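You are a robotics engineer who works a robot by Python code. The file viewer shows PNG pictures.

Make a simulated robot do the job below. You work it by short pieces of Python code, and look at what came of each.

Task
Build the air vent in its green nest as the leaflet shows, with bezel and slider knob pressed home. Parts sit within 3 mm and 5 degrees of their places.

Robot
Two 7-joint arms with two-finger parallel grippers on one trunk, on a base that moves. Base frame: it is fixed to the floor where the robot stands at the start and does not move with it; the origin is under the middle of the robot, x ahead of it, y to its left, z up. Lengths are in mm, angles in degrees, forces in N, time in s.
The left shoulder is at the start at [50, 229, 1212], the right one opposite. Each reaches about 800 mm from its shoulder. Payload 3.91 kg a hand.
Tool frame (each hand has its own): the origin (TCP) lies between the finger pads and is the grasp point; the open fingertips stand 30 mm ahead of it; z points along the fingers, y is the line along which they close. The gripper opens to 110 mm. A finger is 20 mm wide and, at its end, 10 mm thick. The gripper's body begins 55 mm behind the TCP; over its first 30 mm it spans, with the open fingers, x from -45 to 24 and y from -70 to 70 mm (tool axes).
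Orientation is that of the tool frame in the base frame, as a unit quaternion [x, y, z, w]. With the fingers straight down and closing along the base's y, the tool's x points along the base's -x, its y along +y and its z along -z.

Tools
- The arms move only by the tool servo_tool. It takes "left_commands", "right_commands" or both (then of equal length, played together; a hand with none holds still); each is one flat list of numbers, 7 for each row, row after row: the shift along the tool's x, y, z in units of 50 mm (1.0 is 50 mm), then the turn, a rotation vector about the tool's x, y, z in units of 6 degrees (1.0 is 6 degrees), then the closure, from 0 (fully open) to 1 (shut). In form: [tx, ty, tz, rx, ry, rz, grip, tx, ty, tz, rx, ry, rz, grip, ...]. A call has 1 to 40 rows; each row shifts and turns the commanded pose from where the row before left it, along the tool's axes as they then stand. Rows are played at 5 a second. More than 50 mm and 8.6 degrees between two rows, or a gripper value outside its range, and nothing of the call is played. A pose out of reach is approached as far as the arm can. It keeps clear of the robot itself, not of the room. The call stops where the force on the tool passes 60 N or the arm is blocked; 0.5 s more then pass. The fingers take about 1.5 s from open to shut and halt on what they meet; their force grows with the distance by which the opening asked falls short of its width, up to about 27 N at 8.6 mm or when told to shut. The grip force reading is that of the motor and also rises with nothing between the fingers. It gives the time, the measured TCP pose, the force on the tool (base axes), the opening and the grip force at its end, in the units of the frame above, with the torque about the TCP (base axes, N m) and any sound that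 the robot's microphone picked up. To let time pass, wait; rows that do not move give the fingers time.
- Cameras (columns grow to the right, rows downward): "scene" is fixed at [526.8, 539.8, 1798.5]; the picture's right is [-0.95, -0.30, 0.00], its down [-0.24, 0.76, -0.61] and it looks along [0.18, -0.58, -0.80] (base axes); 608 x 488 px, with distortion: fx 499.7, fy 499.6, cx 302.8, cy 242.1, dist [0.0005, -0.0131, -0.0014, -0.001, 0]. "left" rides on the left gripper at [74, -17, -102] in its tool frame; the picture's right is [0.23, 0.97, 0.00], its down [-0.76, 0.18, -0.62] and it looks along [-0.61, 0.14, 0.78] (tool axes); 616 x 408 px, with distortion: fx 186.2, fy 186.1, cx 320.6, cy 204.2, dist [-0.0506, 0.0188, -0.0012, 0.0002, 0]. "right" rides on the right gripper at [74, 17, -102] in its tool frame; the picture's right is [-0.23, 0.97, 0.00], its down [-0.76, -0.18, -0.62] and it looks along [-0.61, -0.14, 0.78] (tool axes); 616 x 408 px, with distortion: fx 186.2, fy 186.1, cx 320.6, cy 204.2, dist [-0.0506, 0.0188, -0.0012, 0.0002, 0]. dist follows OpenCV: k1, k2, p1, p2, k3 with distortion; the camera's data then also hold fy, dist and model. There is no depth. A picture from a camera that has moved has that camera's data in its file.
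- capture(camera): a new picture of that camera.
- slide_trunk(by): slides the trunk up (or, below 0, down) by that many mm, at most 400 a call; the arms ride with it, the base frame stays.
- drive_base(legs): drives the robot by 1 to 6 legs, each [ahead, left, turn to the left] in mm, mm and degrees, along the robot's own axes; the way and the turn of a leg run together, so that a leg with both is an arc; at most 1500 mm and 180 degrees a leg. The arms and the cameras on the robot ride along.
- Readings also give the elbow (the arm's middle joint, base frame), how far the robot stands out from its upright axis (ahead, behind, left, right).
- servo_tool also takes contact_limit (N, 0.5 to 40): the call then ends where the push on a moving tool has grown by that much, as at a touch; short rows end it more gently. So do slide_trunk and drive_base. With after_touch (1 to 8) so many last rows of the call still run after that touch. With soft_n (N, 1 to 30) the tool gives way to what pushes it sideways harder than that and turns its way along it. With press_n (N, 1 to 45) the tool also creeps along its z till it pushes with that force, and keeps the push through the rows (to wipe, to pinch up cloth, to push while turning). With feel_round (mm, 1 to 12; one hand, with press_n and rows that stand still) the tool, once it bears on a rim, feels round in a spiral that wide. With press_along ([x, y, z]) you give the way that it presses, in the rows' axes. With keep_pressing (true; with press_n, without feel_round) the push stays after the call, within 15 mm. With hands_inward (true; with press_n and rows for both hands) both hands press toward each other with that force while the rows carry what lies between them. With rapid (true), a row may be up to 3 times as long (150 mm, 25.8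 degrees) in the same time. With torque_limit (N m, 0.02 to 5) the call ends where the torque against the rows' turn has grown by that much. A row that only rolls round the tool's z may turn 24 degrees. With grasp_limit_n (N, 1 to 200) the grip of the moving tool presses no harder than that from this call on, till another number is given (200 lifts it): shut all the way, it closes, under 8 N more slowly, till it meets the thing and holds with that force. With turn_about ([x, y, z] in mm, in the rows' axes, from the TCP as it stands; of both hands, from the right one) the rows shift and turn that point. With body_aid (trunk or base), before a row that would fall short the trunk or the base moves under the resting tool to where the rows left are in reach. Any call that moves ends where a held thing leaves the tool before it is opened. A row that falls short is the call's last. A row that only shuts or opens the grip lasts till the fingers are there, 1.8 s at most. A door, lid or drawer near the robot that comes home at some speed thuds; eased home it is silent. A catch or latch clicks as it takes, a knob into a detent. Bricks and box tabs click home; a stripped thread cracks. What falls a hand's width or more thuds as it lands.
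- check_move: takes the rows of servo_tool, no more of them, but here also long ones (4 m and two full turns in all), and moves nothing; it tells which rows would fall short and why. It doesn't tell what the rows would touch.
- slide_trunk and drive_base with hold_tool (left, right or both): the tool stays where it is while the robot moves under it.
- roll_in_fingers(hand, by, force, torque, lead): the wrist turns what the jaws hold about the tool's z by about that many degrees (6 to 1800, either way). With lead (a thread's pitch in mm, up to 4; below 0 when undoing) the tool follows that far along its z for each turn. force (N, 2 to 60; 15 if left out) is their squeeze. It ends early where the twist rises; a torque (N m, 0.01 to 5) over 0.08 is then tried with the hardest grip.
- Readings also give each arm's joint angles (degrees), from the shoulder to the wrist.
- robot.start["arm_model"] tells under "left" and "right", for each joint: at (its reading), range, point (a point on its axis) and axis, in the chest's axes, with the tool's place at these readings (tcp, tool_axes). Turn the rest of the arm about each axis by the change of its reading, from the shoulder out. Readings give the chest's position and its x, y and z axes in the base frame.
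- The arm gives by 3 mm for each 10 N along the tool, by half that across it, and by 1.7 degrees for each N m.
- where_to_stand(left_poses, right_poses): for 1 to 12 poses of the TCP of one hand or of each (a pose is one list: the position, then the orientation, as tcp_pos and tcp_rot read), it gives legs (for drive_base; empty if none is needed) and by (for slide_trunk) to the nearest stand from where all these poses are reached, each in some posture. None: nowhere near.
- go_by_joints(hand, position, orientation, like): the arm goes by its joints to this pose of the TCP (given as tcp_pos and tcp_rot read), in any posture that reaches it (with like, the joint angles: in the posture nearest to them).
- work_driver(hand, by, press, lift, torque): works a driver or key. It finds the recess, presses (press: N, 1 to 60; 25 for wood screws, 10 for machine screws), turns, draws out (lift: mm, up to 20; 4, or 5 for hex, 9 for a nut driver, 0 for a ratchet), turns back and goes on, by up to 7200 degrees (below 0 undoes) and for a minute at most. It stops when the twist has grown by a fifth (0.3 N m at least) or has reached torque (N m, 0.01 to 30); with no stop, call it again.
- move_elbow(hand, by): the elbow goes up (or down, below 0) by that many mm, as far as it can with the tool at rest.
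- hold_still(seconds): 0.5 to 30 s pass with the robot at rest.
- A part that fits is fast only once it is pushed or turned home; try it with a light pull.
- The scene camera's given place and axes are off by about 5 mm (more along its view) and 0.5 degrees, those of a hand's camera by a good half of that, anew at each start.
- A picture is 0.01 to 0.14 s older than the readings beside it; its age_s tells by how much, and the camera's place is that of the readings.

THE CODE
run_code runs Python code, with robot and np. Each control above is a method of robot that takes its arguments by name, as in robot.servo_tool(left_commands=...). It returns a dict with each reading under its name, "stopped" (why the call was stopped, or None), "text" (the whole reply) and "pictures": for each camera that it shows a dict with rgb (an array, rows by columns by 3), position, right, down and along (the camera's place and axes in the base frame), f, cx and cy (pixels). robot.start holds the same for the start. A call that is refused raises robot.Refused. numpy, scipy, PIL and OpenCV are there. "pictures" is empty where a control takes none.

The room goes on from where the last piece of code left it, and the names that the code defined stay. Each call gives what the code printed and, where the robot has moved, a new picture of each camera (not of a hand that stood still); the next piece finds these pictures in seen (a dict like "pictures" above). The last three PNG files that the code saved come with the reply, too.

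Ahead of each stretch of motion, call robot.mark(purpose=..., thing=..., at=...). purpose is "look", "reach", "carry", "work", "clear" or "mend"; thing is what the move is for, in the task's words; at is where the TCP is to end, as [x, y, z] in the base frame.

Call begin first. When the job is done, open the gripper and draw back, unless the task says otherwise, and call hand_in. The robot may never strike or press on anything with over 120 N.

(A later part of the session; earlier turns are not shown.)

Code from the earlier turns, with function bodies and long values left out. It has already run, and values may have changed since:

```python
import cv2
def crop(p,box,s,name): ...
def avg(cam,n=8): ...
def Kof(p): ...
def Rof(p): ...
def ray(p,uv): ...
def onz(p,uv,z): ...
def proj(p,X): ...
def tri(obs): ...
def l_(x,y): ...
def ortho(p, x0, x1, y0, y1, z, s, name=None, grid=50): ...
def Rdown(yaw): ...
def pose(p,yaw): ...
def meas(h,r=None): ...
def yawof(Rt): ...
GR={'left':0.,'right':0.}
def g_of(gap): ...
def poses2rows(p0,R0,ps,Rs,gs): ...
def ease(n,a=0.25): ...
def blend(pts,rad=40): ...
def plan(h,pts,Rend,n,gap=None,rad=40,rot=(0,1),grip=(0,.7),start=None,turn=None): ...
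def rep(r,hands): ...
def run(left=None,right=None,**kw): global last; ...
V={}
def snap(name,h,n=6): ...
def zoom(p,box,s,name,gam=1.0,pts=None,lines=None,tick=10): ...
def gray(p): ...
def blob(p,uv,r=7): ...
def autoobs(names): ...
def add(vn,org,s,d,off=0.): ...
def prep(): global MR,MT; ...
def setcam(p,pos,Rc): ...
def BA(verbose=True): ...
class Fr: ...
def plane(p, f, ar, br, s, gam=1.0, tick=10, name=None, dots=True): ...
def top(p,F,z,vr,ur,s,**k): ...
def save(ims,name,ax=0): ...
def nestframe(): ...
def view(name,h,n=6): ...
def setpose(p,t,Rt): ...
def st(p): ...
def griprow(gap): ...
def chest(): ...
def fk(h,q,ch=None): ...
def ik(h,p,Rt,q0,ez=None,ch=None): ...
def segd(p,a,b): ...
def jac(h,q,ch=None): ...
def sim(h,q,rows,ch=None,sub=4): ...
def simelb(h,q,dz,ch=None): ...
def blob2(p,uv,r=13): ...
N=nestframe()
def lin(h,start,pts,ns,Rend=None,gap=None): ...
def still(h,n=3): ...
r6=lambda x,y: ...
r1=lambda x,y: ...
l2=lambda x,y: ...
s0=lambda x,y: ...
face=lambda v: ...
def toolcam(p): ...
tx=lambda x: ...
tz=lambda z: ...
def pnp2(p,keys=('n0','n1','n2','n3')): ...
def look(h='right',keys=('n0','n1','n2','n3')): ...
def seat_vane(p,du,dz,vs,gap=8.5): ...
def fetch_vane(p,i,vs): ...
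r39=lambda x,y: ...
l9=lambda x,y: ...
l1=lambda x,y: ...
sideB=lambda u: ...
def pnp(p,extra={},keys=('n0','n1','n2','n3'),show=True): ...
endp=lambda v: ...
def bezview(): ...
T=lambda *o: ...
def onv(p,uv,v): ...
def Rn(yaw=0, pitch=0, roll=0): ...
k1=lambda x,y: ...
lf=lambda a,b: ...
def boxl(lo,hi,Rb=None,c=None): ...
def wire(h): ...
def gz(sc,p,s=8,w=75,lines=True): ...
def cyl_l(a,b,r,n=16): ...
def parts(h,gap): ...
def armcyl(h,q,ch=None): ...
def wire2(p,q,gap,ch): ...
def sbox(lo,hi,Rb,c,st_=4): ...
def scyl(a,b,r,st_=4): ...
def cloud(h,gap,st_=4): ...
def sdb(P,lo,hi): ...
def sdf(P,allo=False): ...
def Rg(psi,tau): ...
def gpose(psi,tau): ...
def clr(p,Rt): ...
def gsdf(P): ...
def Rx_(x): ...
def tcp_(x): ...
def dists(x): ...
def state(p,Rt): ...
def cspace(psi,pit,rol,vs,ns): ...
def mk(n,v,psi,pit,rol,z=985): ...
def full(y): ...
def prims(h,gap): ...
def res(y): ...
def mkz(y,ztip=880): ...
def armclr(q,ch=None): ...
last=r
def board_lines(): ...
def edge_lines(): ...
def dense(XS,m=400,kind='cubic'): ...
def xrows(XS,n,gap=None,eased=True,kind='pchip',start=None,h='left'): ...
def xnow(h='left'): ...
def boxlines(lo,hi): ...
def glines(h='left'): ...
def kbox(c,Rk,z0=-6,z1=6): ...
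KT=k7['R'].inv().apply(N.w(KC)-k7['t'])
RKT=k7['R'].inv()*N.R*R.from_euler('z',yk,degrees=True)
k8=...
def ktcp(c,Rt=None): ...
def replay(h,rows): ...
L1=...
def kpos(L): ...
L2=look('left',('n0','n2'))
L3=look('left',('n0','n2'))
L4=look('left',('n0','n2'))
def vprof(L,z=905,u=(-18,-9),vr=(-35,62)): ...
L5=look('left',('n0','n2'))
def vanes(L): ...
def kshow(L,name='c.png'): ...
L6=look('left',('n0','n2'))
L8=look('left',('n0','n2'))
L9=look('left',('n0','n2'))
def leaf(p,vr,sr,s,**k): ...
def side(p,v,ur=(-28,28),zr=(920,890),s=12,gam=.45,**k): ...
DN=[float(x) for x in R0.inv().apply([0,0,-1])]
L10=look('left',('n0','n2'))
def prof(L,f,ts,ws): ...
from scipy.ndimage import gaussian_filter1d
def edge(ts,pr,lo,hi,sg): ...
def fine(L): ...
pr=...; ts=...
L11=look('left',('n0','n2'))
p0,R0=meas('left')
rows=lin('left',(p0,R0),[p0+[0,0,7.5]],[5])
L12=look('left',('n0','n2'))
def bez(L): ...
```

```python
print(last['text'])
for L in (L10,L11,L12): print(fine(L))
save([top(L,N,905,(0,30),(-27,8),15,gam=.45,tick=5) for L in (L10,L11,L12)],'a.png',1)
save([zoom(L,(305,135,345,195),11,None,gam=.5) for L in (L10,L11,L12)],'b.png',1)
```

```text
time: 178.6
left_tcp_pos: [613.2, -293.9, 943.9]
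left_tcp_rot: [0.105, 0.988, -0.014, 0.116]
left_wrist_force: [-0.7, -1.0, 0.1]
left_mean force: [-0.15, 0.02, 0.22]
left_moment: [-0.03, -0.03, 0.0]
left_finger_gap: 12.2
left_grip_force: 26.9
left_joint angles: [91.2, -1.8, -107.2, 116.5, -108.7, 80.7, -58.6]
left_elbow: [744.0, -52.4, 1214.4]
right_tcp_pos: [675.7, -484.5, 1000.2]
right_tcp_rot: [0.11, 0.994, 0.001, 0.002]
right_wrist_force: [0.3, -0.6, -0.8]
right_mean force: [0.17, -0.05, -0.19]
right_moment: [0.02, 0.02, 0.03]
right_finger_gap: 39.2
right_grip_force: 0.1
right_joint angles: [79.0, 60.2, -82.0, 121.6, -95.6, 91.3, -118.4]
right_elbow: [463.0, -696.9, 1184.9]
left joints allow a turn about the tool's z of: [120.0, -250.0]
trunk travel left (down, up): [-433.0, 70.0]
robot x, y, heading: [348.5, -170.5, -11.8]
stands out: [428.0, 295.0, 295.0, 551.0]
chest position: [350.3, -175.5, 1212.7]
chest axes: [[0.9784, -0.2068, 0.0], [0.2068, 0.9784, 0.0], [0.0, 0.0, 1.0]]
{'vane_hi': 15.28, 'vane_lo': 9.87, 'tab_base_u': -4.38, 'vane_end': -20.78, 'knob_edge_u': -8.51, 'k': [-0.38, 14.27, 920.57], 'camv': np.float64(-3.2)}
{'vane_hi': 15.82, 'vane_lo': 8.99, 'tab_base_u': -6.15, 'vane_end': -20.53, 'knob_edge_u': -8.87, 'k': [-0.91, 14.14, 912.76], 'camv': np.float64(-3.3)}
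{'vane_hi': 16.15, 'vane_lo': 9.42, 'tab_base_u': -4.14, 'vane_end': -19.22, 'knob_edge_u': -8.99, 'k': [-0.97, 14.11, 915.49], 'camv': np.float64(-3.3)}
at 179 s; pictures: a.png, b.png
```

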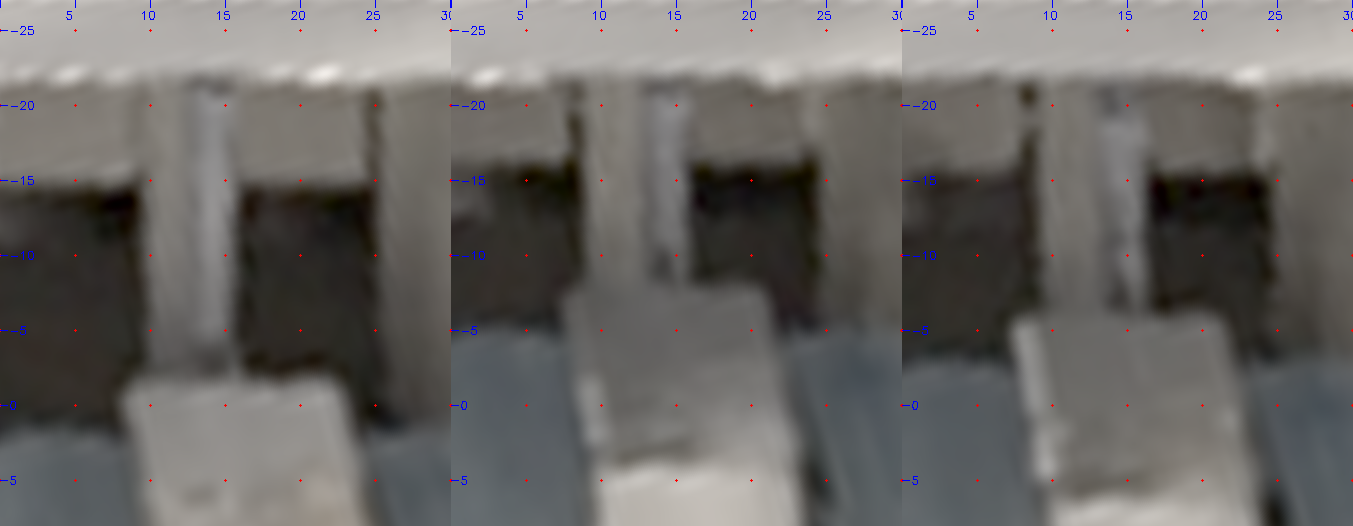

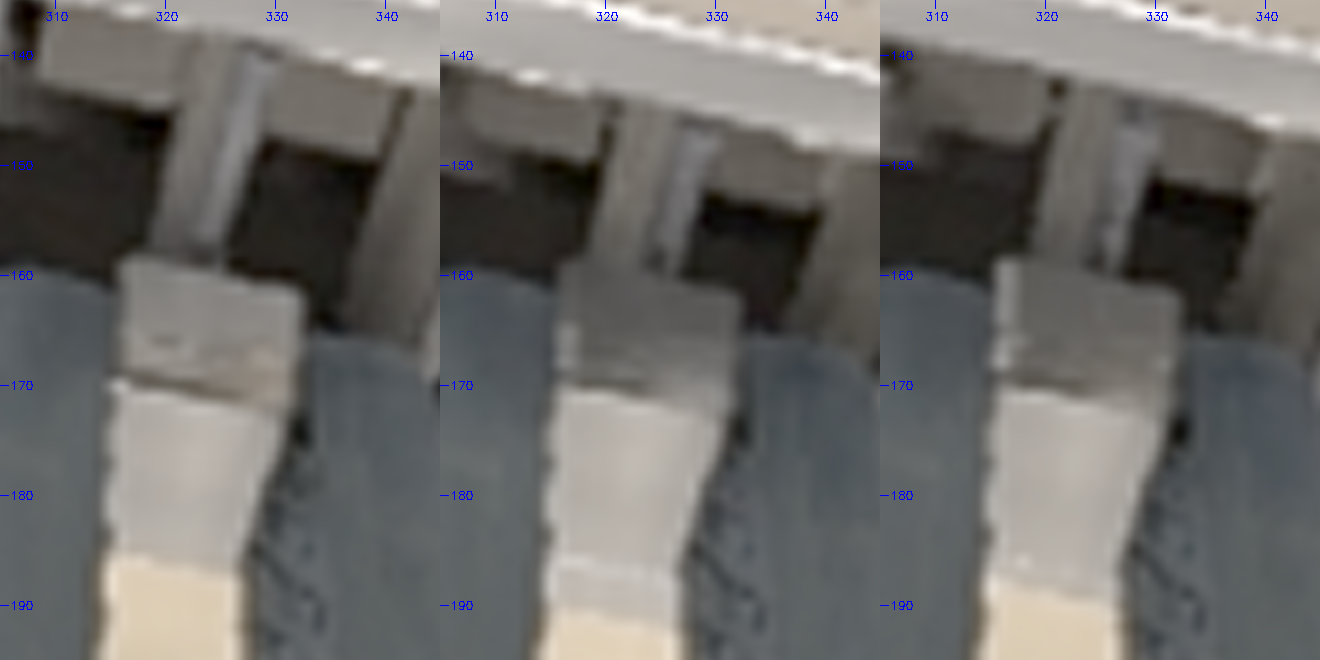

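```python
p0,R0=meas('left')
rows=lin('left',(p0,R0),[p0+[0,0,2.5]],[2])
run(left=rows+still('left',4),contact_limit=5)
L13=look('left',('n0','n2')); print(fine(L13))
print([bez(L) for L in (L11,L12,L13)])
save([top(L,N,905.3,(-80,85),(-45,35),7,gam=.5,tick=10) for L in (L12,L13)],'a.png')
save([zoom(L,(305,135,345,195),11,None,gam=.5) for L in (L11,L12,L13)],'b.png',1)
```

```text
t 180.0 stopped: None chest [350.3, -175.6, 1212.7]
left [ 611.1 -294.6  946.8] ypr [-12.11, -13.41, -0.19] F [0.5, 0.1, -1.5] M [-0.02, 0.02, 0.04] gap 12.2 gf 26.9 q [91.4, -1.7, -106.9, 116.6, -108.5, 80.8, -58.7]
  > left_mean force: [-0.44, -0.38, -1.67]
  > right_mean force: [0.03, 0.0, 0.05]
  > left joints allow a turn about the tool's z of: [120.0, -250.0]
L77 tm [ 611.  -293.9  946.3] N [ -6.3  14.8 946.3] ypr [-12.11, -13.4, -0.26]
pnp ['n0', 'n2'] d [0.08, -0.86, 0.13, -0.0, -0.0, -0.04] res [-0.0, -0.08, -0.05, 0.1] N [-6.06, 14.0, 946.44]
{'vane_hi': 16.22, 'vane_lo': 9.4, 'tab_base_u': -6.53, 'vane_end': -19.61, 'knob_edge_u': -9.07, 'k': [-1.04, 13.98, 917.43], 'camv': np.float64(-3.5)}
[-21.8, -21.97, -20.4]
at 180 s; pictures: scene, a.png, b.png
```

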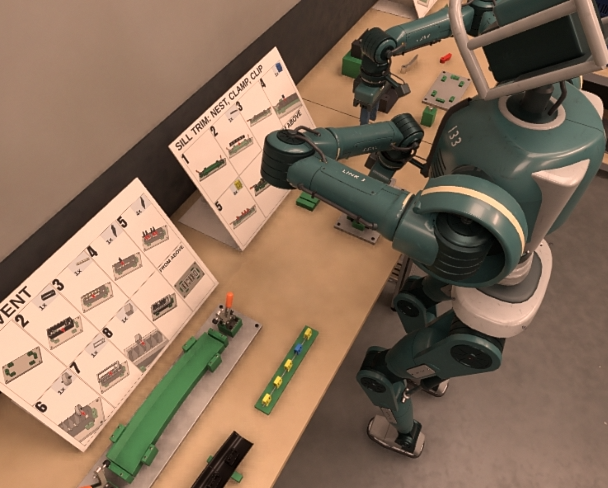

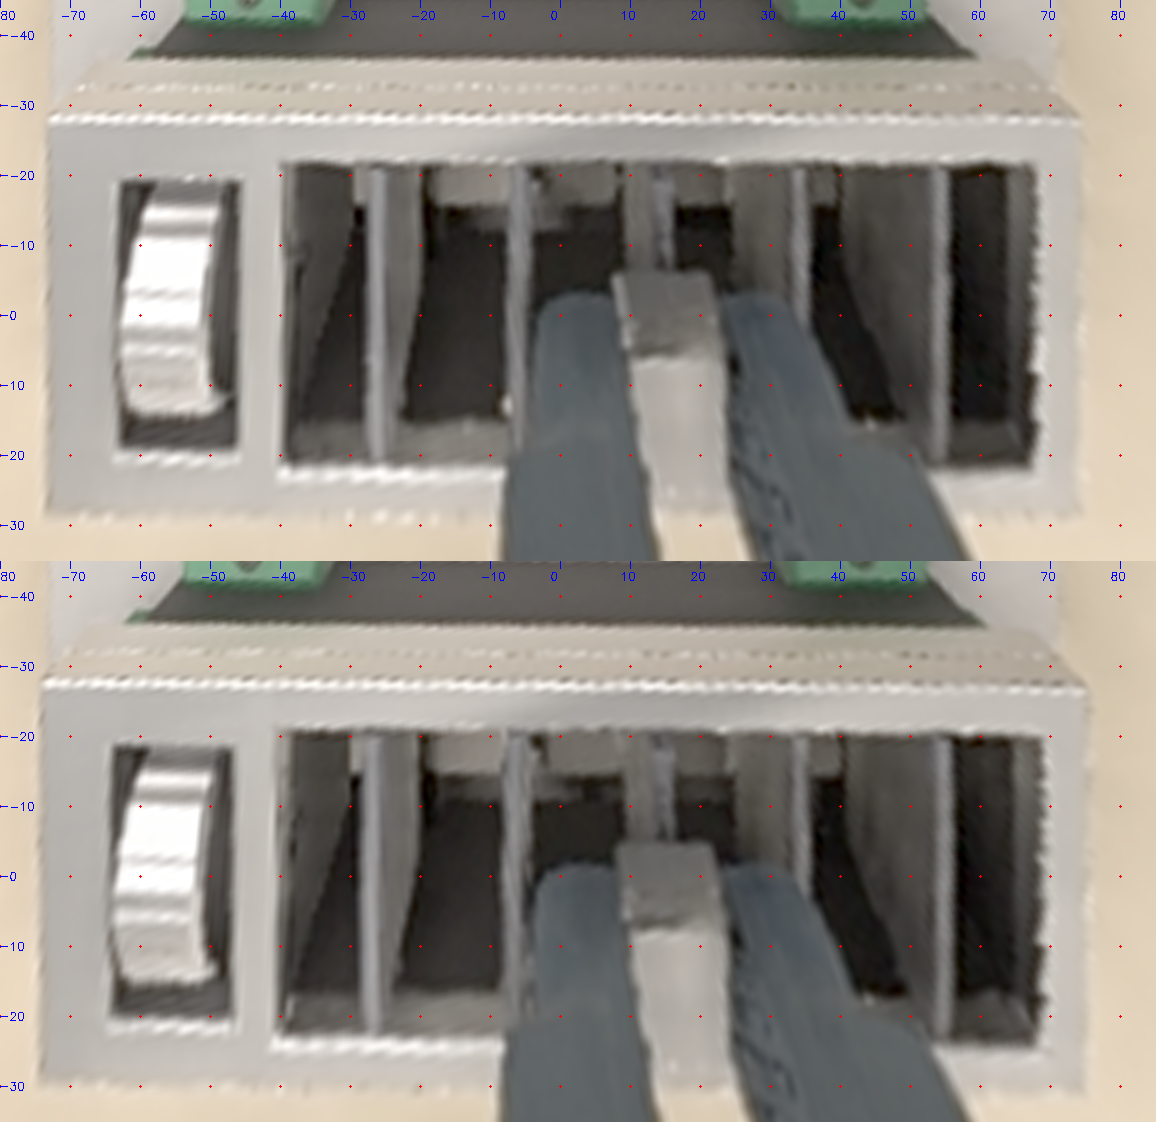

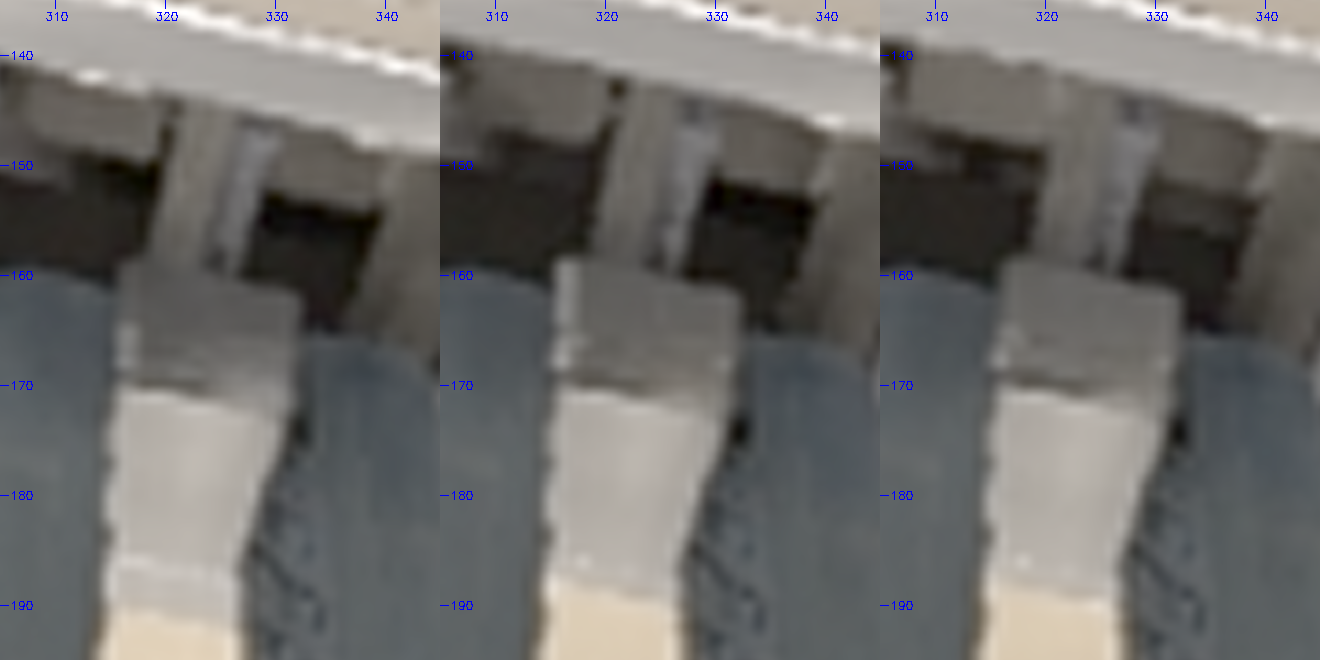

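```python
robot.mark(purpose='work',thing='slider knob',at=[float(x) for x in ktcp([-.7,14,912.8])])
p0,R0=meas('left')
rows=lin('left',(p0,R0),[p0+N.R.apply([.2,0,-8.5])],[6])
run(left=rows,contact_limit=8)
L14=look('left',('n0','n2')); print(fine(L14),vanes(L14))
print([bez(L) for L in (L11,L12,L14)])
save([top(L,N,905.3,(-80,85),(-45,35),7,gam=.5,tick=10) for L in (L11,L14)],'a.png')
```

```text
t 181.9 stopped: stopped in row 6 (left hand): the force on the tool changed by as much as was asked; the commanded pose now lies on the row's line, as far along as the tool got chest [350.2, -175.4, 1212.7]
left [ 611.  -293.5  942.6] ypr [-12.21, -13.68, -0.39] F [0.0, 0.3, 0.5] M [-0.03, 0.02, 0.0] gap 12.2 gf 26.4 q [91.0, -1.7, -107.6, 116.6, -109.4, 80.4, -58.3]
  > left joints allow a turn about the tool's z of: [120.0, -250.0]
  > stopped in row 6 (left hand): the force on the tool changed by as much as was asked; the commanded pose now lies on the row's line, as far along as the tool got
L78 tm [ 611.6 -294.2  941.9] N [ -5.7  14.6 941.9] ypr [-12.21, -13.69, -0.45]
pnp ['n0', 'n2'] d [-0.34, -0.03, 0.2, -0.01, 0.01, 0.02] res [-0.03, 0.04, 0.03, -0.06] N [-6.06, 14.54, 942.15]
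{'vane_hi': 16.14, 'vane_lo': 9.16, 'tab_base_u': -4.1, 'vane_end': -19.87, 'knob_edge_u': -8.9, 'k': [-0.89, 14.42, 913.17], 'camv': np.float64(-2.5)} [-26.42, -6.08, 12.22, 34.27, 54.43]
[-21.8, -21.97, -21.03]
at 182 s; pictures: scene, left, a.png
```

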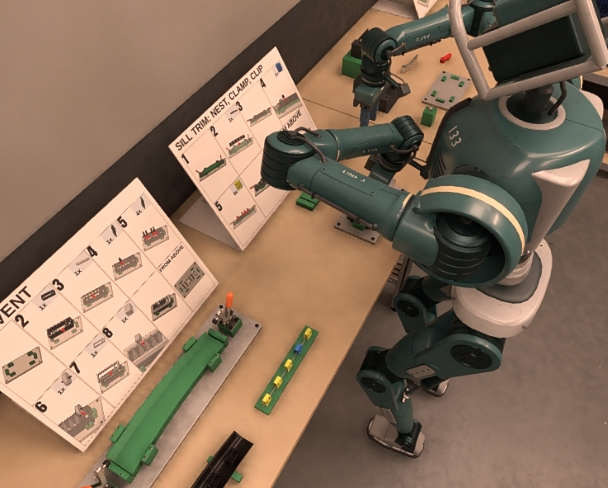

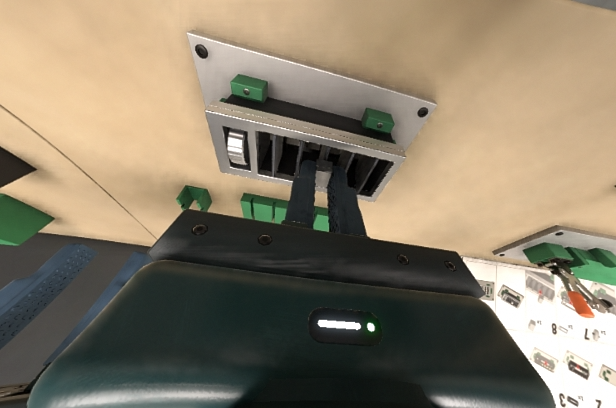

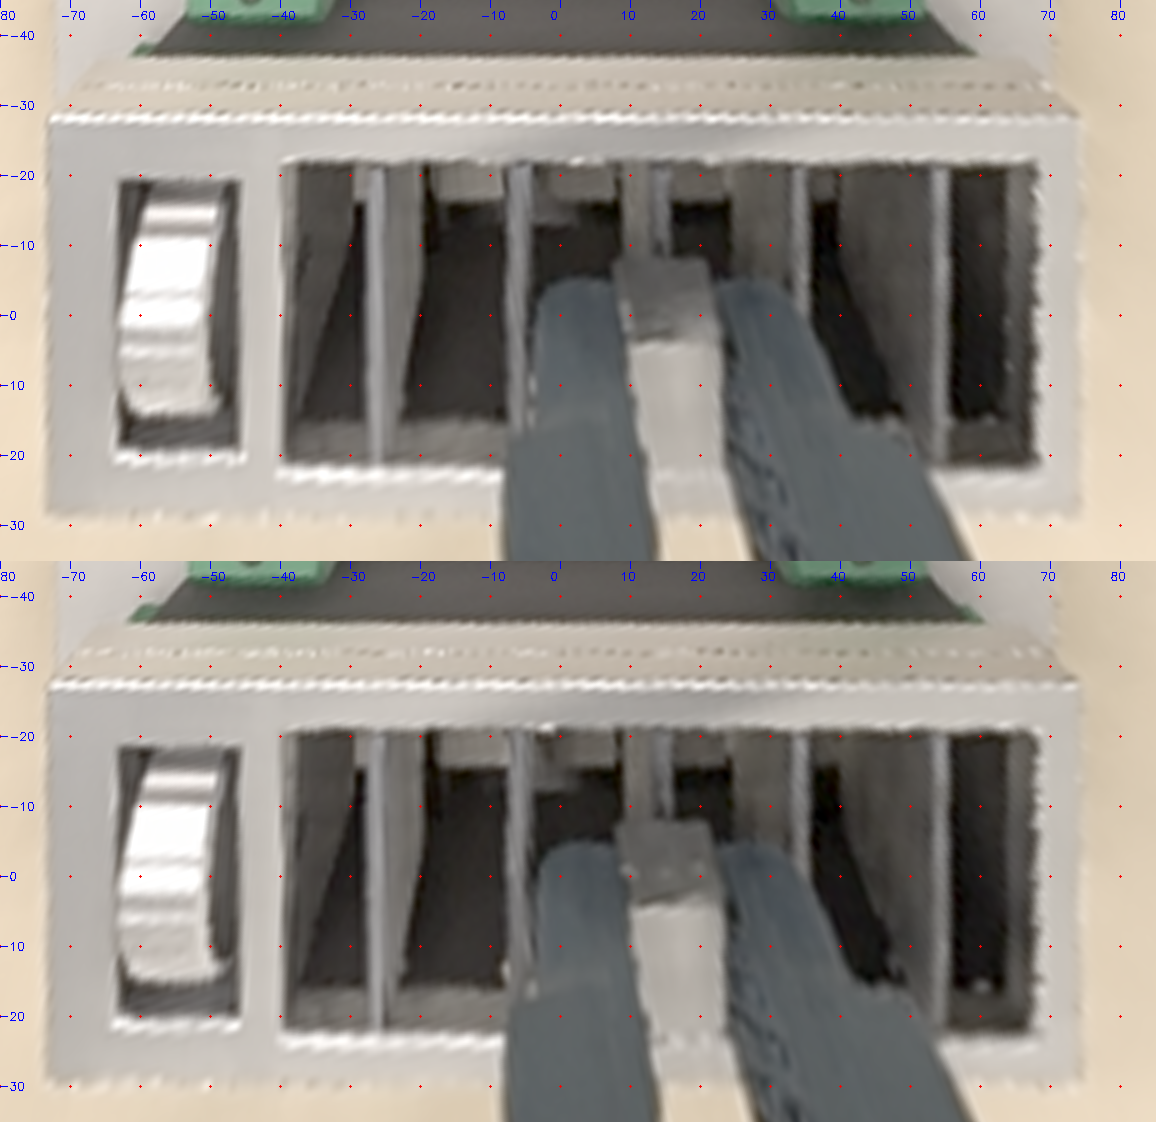

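```python
p0,R0=meas('left'); pe=p0+N.R.apply([5,0,95])
robot.mark(purpose='clear',thing='slider knob',at=[float(x) for x in pe])
GR['left']=g_of(26)
rows=griprow(26)+plan('left',[p0+[0,0,30],pe],R0,8,gap=45,grip=(.25,1))
run(left=rows)
L15=look('left'); print(vanes(L15),bez(L15))
top(L15,N,905.3,(-100,100),(-65,55),6,gam=.55,tick=10,name='a.png')
sc=view('sc','scene'); zoom(sc,(325,160,415,250),10,'b.png',gam=.6)
zoom(L15,(240,40,420,160),7,'c.png',gam=.6)
```

```text
t 184.3 stopped: None chest [350.3, -175.5, 1212.7]
left [ 617.2 -294.6 1039.7] ypr [-12.36, -13.54, -0.15] F [-0.3, 0.1, -0.3] M [-0.01, 0.01, -0.02] gap 43.6 gf 0.2 q [100.1, 1.0, -94.5, 118.1, -95.3, 87.4, -63.1]
  > left joints allow a turn about the tool's z of: [110.0, -240.0]
L79 tm [ 617.6 -294.9 1039.6] N [   0.3   15.2 1039.6] ypr [-12.34, -13.48, -0.17]
pnp ['n0', 'n1', 'n2'] d [-0.34, -0.26, -0.22, -0.01, 0.01, 0.01] res [-0.08, -0.03, 0.15, 0.02, -0.05, -0.02] N [0.07, 14.85, 1039.34]
[-26.04, -7.0, 11.86, 34.68, 54.08] -20.98
at 184 s; pictures: scene, left, a.png, b.png, c.png
```

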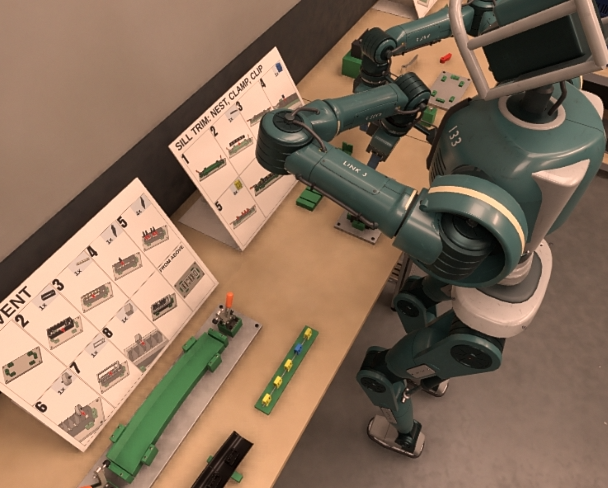

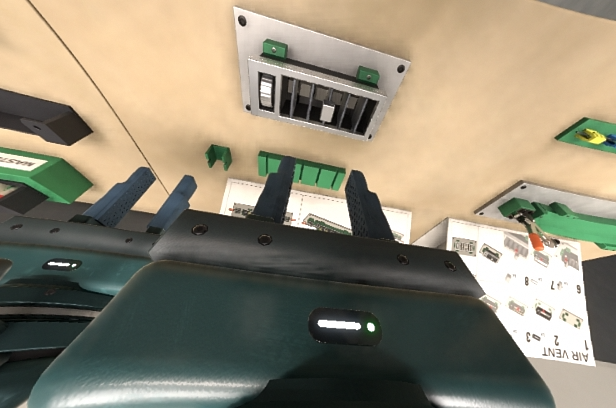

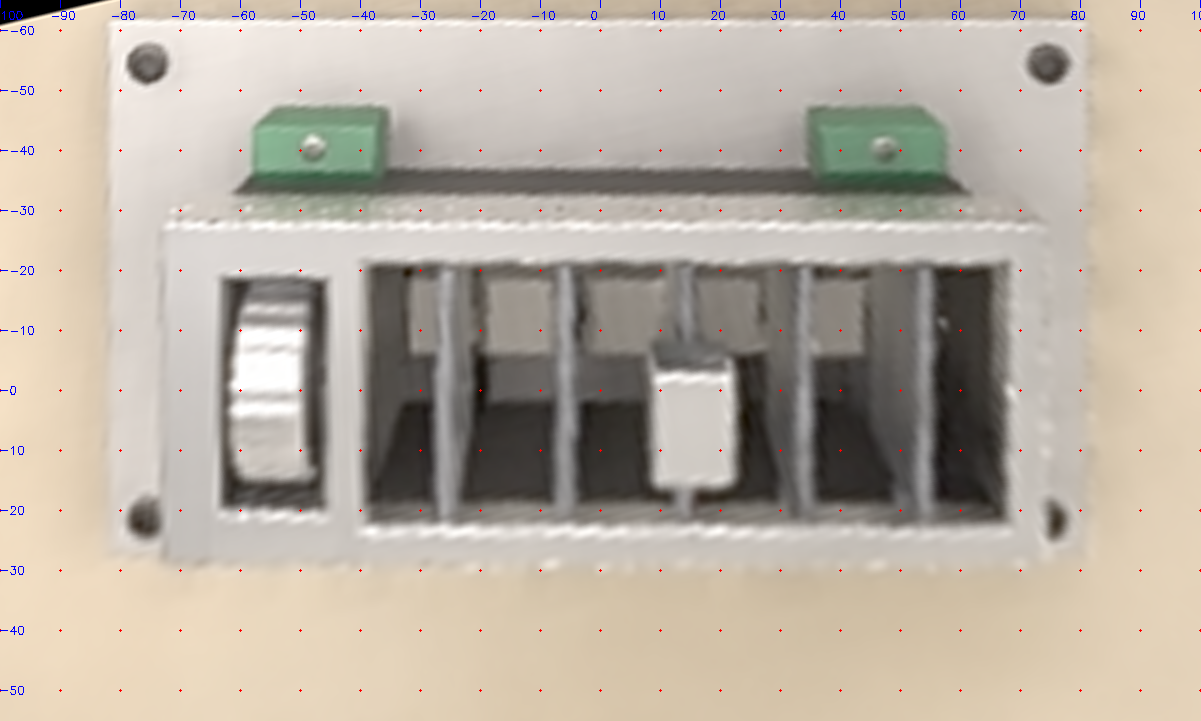

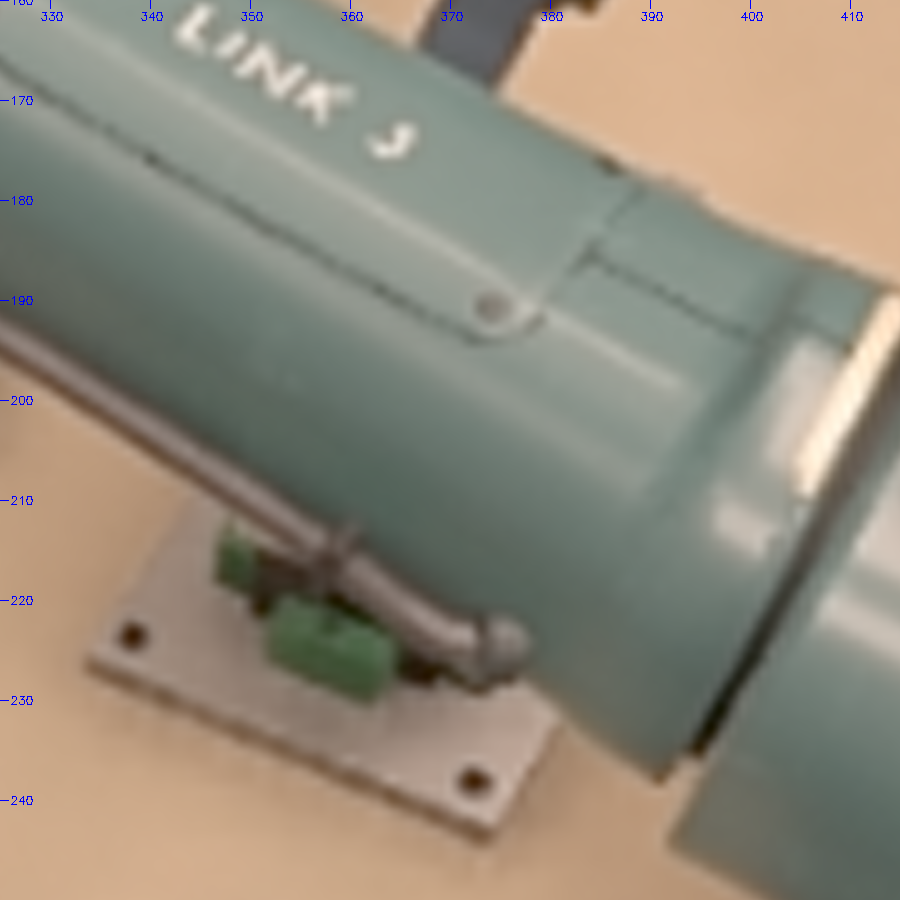

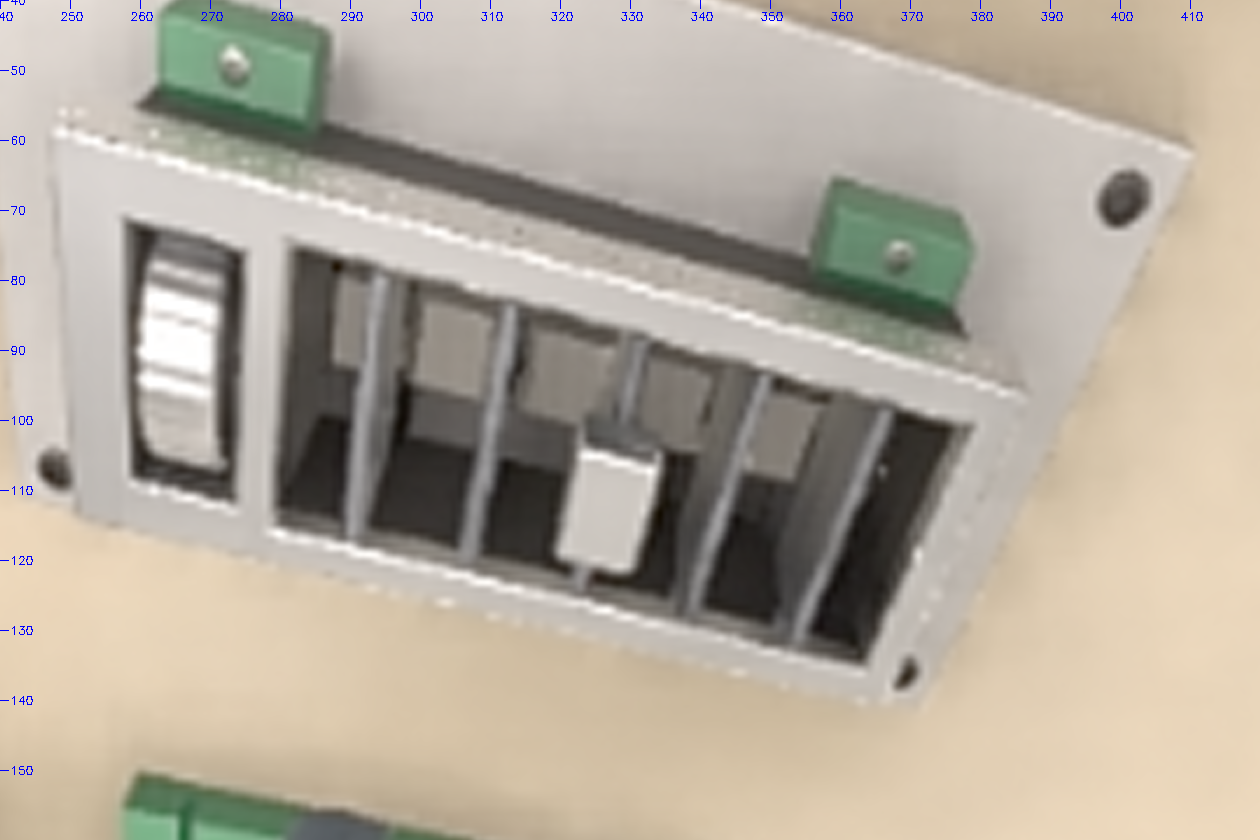

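```python
r=robot.hold_still(seconds=2); last=r; rep(r,['left','right'])
L16=look('left')
for L in (L15,L16):
    ts=np.arange(0,30,.05); pr=prof(L,lambda t,w:N.w(np.c_[w,t,np.full(t.size,918.8)]),ts,np.arange(-2,6,.25)); a,b=edge(ts,pr,5,12,1),edge(ts,pr,17,24,-1)
    ts=np.arange(-15,15,.05); pr=prof(L,lambda t,w:N.w(np.c_[t,w,np.full(t.size,918.8)]),ts,np.arange(16,19,.25)); c_,d_=edge(ts,pr,-12,-4,1),edge(ts,pr,4,12,-1)
    print('knob top v',a,b,'u',c_,d_)
    for vv in (-16,45):
        ts=np.arange(-30,30,.05); pr=prof(L,lambda t,w:N.w(np.c_[t,w,np.full(t.size,905.3)]),ts,np.arange(vv-3,vv+3,.5)); print(' bezel opening u at v',vv,edge(ts,pr,-25,-18,-1),edge(ts,pr,20,26,1))
s0=robot.start['pictures']['scene']['rgb']; sc=view('sc','scene')
save([s0,sc['rgb']],'a.png',1)
top(L16,N,905.3,(-100,100),(-65,55),6,gam=.55,tick=10,name='b.png')
```

```text
t 186.3 stopped: None chest [350.3, -175.5, 1212.7]
left [ 617.1 -294.7 1039.4] ypr [-12.36, -13.54, -0.15] F [0.0, -0.6, -1.1] M [-0.01, 0.0, -0.01] gap 43.6 gf 0.1 q [100.1, 1.0, -94.5, 118.1, -95.3, 87.4, -63.0]
right [ 675.7 -484.5 1000.1] ypr [-12.63, -0.22, 0.14] F [0.6, 0.8, -0.4] M [-0.01, 0.02, 0.01] gap 39.2 gf 0.1 q [79.0, 60.2, -82.0, 121.6, -95.7, 91.3, -118.4]
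  > left_mean force: [0.12, 0.05, 0.04]
  > right_mean force: [0.12, 0.05, 0.31]
L80 tm [ 617.5 -295.  1039.3] N [   0.3   15.1 1039.3] ypr [-12.33, -13.48, -0.17]
pnp ['n0', 'n1', 'n2'] d [-0.35, -0.21, -0.26, -0.01, 0.01, 0.03] res [-0.12, 0.01, 0.21, 0.0, -0.04, -0.05] N [-0.03, 14.8, 1039.0]
knob top v 8.14 20.76 u -8.62 9.16
 bezel opening u at v -16 -21.53 22.57
 bezel opening u at v 45 -21.2 22.55
knob top v 8.01 20.74 u -8.62 9.07
 bezel opening u at v -16 -21.64 22.48
 bezel opening u at v 45 -21.0 22.64
at 186 s; pictures: scene, a.png, b.png
```

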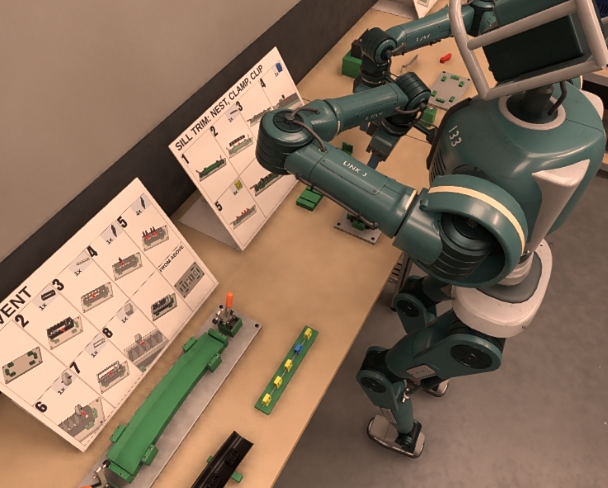

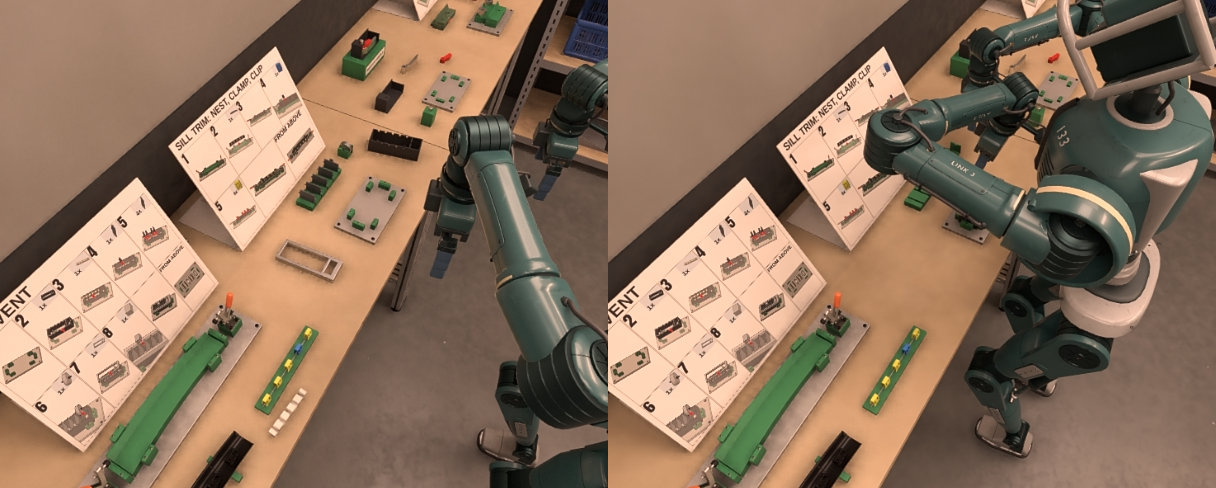

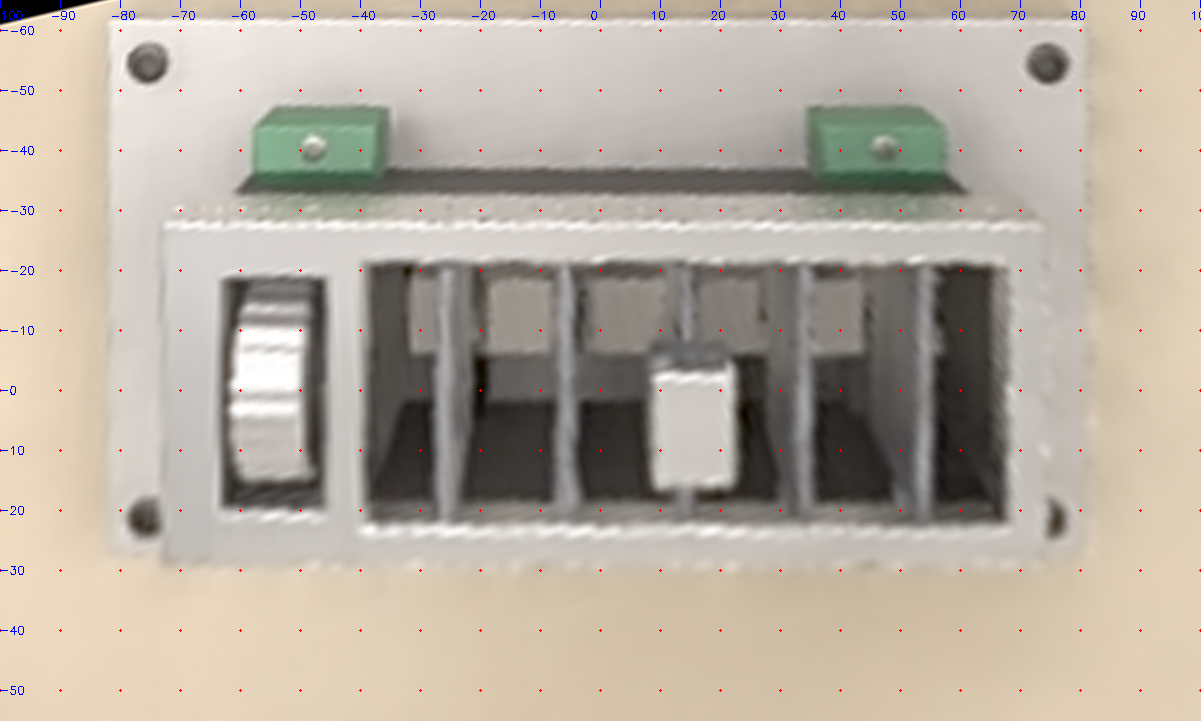

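Request:
hand_in()

```text
Handed in.
```

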